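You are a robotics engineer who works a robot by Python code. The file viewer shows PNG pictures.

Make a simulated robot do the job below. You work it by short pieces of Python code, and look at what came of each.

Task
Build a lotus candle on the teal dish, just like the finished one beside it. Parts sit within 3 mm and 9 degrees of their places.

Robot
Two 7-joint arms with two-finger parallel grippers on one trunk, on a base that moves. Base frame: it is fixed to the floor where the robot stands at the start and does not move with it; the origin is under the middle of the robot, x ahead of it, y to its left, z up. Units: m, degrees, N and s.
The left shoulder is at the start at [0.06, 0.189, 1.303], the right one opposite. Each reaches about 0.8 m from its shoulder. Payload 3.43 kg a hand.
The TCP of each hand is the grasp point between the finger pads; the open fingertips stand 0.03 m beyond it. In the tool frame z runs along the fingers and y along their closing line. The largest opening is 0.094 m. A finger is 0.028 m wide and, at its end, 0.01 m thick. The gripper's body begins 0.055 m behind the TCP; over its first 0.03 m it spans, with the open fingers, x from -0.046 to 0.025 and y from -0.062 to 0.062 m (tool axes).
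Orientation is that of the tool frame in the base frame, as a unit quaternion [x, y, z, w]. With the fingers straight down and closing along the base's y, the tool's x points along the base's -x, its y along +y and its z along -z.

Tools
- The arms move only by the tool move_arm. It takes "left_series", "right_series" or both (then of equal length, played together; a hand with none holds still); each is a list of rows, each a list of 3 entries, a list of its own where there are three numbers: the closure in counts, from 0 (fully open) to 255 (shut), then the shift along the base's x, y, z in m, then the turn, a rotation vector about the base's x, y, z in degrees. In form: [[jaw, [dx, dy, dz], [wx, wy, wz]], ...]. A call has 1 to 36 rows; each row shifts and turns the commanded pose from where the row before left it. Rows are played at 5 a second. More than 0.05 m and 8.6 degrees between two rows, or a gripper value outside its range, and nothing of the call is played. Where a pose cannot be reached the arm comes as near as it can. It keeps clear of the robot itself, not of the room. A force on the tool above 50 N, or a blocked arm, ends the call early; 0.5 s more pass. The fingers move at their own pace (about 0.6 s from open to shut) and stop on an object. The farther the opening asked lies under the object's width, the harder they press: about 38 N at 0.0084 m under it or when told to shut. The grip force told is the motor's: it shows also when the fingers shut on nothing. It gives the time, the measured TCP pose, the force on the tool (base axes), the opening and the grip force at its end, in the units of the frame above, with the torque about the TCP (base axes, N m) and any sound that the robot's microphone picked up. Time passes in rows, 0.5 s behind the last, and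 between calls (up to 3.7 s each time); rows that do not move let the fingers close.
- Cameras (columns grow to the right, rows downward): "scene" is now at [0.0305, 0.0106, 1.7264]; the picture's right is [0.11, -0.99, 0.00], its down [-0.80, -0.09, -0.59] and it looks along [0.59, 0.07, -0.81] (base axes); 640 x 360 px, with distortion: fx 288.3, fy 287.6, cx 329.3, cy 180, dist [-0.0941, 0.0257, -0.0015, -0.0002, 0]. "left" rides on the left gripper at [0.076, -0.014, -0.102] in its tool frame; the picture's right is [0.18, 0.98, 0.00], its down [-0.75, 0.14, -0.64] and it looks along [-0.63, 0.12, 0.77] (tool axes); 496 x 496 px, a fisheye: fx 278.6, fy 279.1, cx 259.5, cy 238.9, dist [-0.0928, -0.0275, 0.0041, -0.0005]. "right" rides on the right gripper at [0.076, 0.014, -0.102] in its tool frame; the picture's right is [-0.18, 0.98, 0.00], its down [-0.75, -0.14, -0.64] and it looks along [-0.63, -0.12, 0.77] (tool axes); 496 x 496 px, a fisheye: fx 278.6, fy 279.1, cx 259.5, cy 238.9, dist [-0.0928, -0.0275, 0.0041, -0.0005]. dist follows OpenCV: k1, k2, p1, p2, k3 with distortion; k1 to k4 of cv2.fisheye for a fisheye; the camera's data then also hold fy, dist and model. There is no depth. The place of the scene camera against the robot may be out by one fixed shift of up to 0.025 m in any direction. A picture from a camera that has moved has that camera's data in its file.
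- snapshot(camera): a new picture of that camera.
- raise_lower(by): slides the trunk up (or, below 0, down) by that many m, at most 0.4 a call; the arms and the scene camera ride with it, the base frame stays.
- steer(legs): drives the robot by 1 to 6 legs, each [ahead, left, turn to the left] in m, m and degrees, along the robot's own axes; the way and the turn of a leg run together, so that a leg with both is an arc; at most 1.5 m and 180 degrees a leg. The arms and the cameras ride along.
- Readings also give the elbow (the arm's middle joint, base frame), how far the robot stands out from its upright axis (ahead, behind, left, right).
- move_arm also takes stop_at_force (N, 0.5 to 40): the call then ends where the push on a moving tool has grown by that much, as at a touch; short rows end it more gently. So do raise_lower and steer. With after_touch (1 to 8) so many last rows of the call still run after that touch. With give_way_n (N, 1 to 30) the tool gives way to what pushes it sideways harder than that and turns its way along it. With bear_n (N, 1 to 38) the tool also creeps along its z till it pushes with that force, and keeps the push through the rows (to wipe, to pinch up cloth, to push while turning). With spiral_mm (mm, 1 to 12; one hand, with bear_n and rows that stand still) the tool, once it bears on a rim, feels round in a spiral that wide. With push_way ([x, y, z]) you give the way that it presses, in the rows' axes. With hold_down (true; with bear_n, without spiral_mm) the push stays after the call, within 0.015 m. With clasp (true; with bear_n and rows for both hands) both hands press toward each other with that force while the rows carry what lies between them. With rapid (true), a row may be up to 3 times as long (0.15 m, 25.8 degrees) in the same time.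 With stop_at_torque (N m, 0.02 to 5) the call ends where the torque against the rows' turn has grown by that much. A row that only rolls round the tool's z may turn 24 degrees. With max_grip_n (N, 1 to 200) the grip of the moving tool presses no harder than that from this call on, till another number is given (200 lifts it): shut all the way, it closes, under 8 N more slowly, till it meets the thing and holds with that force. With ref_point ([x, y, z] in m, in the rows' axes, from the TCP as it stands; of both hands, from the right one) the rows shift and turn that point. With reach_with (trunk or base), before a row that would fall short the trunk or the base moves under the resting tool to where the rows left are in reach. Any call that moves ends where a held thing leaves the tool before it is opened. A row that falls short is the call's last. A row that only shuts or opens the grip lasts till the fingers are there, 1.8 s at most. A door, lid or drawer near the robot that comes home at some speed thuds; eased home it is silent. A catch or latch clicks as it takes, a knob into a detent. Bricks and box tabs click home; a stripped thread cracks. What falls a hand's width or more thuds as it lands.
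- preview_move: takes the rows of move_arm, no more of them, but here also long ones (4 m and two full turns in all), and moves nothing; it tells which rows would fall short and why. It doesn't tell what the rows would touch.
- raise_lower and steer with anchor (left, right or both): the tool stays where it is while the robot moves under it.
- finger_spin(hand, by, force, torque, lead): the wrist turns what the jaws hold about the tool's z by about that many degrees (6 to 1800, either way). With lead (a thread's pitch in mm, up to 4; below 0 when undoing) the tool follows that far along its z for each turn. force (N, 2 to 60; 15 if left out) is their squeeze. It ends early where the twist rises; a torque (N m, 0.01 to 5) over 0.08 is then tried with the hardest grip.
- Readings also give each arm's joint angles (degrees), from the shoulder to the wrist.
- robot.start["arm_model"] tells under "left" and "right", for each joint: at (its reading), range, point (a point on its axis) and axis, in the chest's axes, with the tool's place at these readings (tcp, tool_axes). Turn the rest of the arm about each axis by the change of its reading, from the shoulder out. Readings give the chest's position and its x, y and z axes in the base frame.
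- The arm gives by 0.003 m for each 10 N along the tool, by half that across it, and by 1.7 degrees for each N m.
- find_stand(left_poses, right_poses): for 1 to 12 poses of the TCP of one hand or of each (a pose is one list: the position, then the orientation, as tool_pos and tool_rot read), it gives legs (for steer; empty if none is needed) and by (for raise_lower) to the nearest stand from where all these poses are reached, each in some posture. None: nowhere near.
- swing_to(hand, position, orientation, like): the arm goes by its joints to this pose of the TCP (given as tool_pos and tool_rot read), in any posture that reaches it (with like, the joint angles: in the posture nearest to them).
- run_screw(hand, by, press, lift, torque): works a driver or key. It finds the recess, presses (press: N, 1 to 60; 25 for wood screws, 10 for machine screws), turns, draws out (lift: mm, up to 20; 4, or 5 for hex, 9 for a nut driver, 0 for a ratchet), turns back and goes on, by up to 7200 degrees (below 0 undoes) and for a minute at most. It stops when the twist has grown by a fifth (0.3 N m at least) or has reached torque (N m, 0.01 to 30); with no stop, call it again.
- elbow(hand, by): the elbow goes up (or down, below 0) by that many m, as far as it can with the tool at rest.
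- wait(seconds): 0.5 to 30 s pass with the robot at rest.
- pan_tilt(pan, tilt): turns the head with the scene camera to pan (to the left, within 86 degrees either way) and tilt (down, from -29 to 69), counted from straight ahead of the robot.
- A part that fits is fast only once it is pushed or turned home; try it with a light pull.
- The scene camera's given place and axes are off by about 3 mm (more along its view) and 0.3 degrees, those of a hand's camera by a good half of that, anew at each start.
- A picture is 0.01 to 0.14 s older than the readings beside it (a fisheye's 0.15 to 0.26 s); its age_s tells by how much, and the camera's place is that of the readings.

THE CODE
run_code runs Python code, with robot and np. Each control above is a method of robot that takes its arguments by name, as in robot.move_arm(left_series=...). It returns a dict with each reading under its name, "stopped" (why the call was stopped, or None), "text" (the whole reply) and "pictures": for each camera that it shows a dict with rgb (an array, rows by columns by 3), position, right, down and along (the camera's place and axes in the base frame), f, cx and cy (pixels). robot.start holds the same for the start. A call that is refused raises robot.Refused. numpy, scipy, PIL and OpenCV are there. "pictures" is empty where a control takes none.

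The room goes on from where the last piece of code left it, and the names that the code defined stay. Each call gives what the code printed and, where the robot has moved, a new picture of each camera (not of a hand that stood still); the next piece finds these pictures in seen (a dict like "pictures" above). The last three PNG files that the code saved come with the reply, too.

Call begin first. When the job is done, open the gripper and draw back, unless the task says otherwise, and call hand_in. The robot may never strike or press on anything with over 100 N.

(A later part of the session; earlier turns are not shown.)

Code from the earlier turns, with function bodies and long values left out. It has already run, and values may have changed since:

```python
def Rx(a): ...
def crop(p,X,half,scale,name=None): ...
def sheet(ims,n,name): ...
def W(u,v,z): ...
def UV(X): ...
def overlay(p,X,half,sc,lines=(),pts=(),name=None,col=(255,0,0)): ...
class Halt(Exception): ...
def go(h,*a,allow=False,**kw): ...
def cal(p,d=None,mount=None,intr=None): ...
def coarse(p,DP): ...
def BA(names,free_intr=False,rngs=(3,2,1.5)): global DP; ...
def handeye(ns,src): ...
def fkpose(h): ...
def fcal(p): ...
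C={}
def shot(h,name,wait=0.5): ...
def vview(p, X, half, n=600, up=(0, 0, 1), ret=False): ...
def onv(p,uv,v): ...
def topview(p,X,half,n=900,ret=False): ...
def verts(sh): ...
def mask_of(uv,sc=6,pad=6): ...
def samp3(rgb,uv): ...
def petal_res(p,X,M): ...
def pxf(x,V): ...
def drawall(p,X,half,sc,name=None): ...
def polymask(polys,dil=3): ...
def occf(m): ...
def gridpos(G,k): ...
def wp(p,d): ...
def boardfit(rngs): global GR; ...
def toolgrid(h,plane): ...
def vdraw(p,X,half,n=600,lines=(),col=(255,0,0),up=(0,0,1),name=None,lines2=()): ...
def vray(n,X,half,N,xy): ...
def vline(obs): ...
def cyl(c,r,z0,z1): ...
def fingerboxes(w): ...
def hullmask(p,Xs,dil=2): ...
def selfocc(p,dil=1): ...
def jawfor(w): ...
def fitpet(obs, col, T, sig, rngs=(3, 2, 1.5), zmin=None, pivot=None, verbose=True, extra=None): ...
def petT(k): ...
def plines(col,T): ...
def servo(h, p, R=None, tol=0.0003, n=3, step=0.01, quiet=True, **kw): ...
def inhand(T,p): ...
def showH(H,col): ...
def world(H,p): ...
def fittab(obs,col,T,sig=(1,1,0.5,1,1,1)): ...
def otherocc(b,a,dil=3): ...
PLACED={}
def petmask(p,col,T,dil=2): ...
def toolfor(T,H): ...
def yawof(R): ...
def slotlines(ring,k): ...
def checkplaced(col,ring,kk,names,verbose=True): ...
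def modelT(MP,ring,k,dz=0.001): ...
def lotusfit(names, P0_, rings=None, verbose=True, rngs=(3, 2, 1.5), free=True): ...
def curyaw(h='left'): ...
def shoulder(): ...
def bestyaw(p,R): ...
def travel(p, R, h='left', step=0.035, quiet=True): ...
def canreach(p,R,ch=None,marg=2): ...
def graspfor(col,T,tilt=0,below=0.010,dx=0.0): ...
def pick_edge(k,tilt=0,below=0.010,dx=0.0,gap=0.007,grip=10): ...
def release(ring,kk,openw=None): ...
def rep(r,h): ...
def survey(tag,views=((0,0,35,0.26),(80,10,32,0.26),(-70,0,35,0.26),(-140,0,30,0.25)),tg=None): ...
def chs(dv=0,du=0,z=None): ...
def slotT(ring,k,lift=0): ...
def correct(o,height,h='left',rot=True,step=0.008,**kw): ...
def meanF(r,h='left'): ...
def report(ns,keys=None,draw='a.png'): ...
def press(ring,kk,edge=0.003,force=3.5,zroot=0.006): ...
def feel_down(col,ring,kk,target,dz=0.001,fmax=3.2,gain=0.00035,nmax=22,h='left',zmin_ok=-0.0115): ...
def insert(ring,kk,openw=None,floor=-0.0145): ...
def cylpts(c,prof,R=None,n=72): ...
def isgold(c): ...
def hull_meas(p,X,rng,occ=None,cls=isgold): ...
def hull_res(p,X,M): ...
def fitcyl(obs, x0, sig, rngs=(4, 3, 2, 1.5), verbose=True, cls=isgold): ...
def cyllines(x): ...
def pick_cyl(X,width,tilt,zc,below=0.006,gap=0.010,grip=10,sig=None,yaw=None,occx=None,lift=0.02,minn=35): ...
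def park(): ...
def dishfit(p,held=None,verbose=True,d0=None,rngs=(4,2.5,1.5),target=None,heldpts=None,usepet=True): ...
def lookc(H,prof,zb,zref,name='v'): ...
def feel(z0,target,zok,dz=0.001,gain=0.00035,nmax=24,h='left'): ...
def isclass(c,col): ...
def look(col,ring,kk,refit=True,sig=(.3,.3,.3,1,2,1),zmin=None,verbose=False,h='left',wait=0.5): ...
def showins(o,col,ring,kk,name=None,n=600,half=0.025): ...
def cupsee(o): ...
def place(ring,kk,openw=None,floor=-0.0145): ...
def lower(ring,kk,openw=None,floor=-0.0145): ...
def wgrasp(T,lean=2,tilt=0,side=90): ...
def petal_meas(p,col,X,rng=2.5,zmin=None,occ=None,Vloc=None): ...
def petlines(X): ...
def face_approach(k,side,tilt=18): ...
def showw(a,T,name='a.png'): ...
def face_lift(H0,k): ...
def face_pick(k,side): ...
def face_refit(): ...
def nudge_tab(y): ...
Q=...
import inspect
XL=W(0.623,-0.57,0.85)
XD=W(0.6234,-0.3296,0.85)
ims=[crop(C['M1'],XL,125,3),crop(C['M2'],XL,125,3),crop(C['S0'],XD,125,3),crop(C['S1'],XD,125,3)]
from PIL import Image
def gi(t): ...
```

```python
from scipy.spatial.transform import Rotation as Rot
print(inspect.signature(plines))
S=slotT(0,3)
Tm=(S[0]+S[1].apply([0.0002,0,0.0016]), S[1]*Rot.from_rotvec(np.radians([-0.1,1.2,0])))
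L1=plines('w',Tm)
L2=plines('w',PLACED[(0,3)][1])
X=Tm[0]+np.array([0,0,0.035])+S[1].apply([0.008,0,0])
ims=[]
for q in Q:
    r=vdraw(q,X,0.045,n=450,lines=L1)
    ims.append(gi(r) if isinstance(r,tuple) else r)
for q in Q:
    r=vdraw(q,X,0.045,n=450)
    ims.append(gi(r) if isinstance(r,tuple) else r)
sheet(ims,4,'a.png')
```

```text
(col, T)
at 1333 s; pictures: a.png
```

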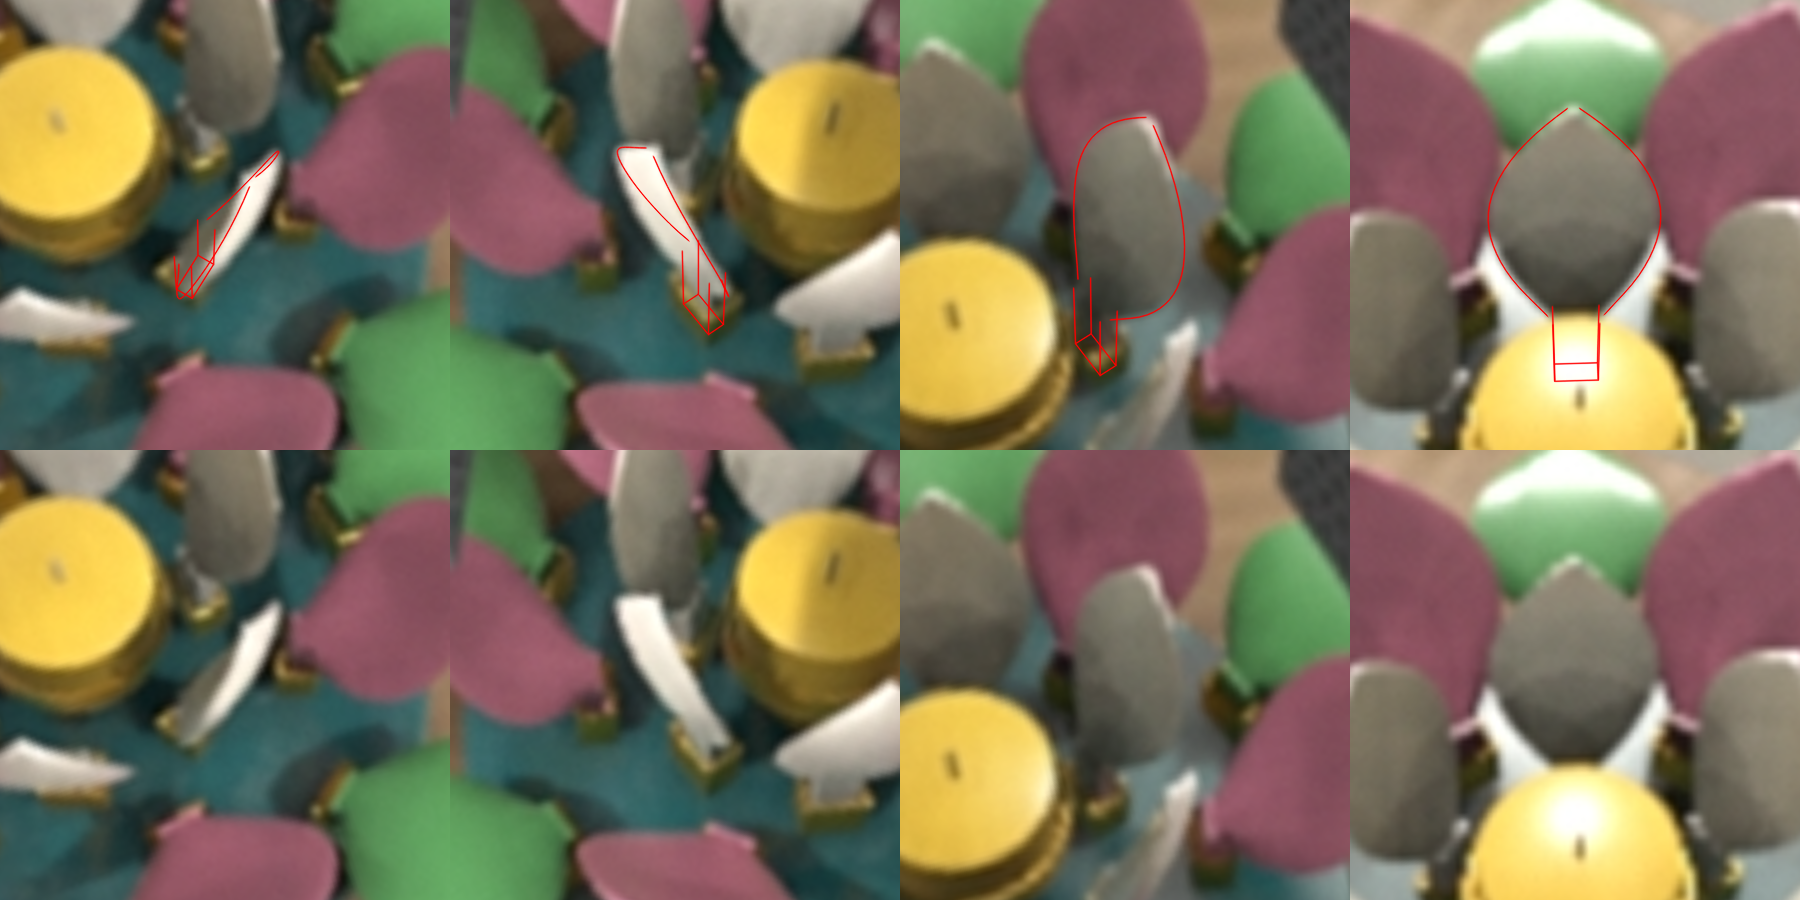

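```python
try:
    go('left',W(0.53,0.12,1.03),jaw=0)
except Halt as e:
    print('HALT',e)
r=robot.wait(seconds=3)
print(r['left_grip_width'],r['right_grip_width'],UV(np.array(r['left_tool_pos'])),UV(np.array(r['right_tool_pos'])))
p=robot.snapshot(camera='scene')['pictures']['scene']
Image.fromarray(p['rgb'][110:250,300:510]).resize((1260,840),Image.LANCZOS).save('a.png')
```

```text
left t 1334.7 uvz [0.528  0.1185 1.0297] F [-0.1, 0.3, -0.9] w 0.0939 gf 0.1 q [ 30   2  37 105   0  36 -31]   
0.0939 0.094 [0.528  0.1185 1.0297] [ 0.4967 -0.6623  1.0476]
at 1338 s; pictures: scene, left, a.png
```

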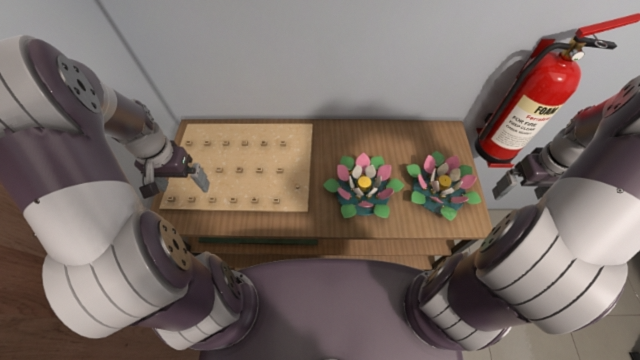

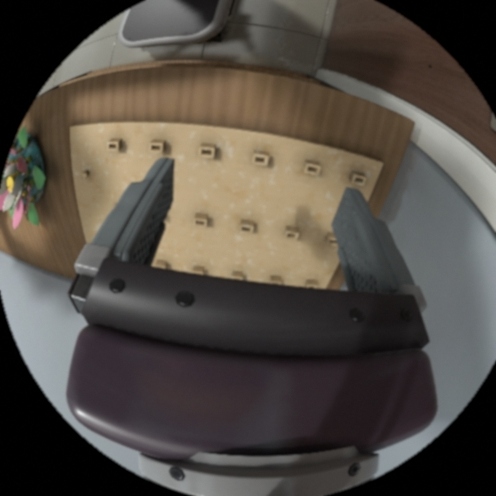

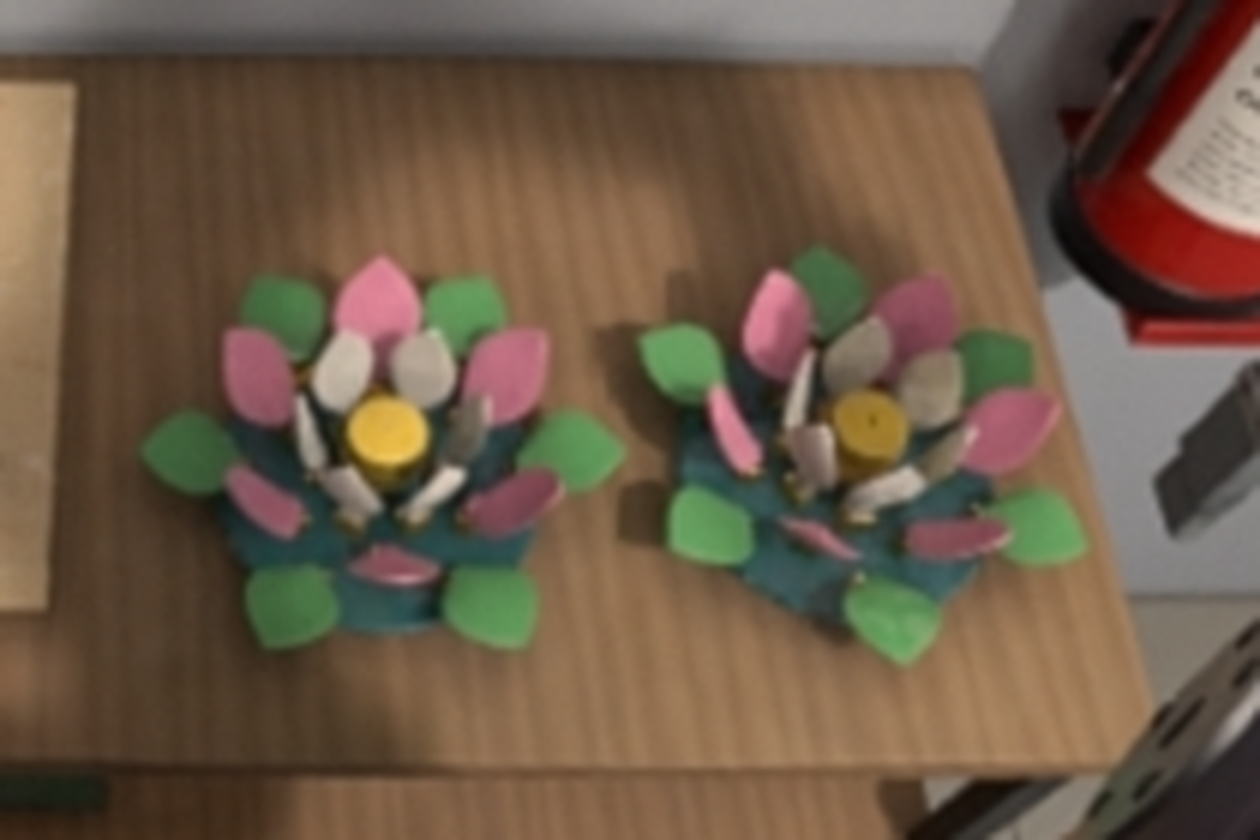

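Request:
hand_in()

```text
Handed in.
```

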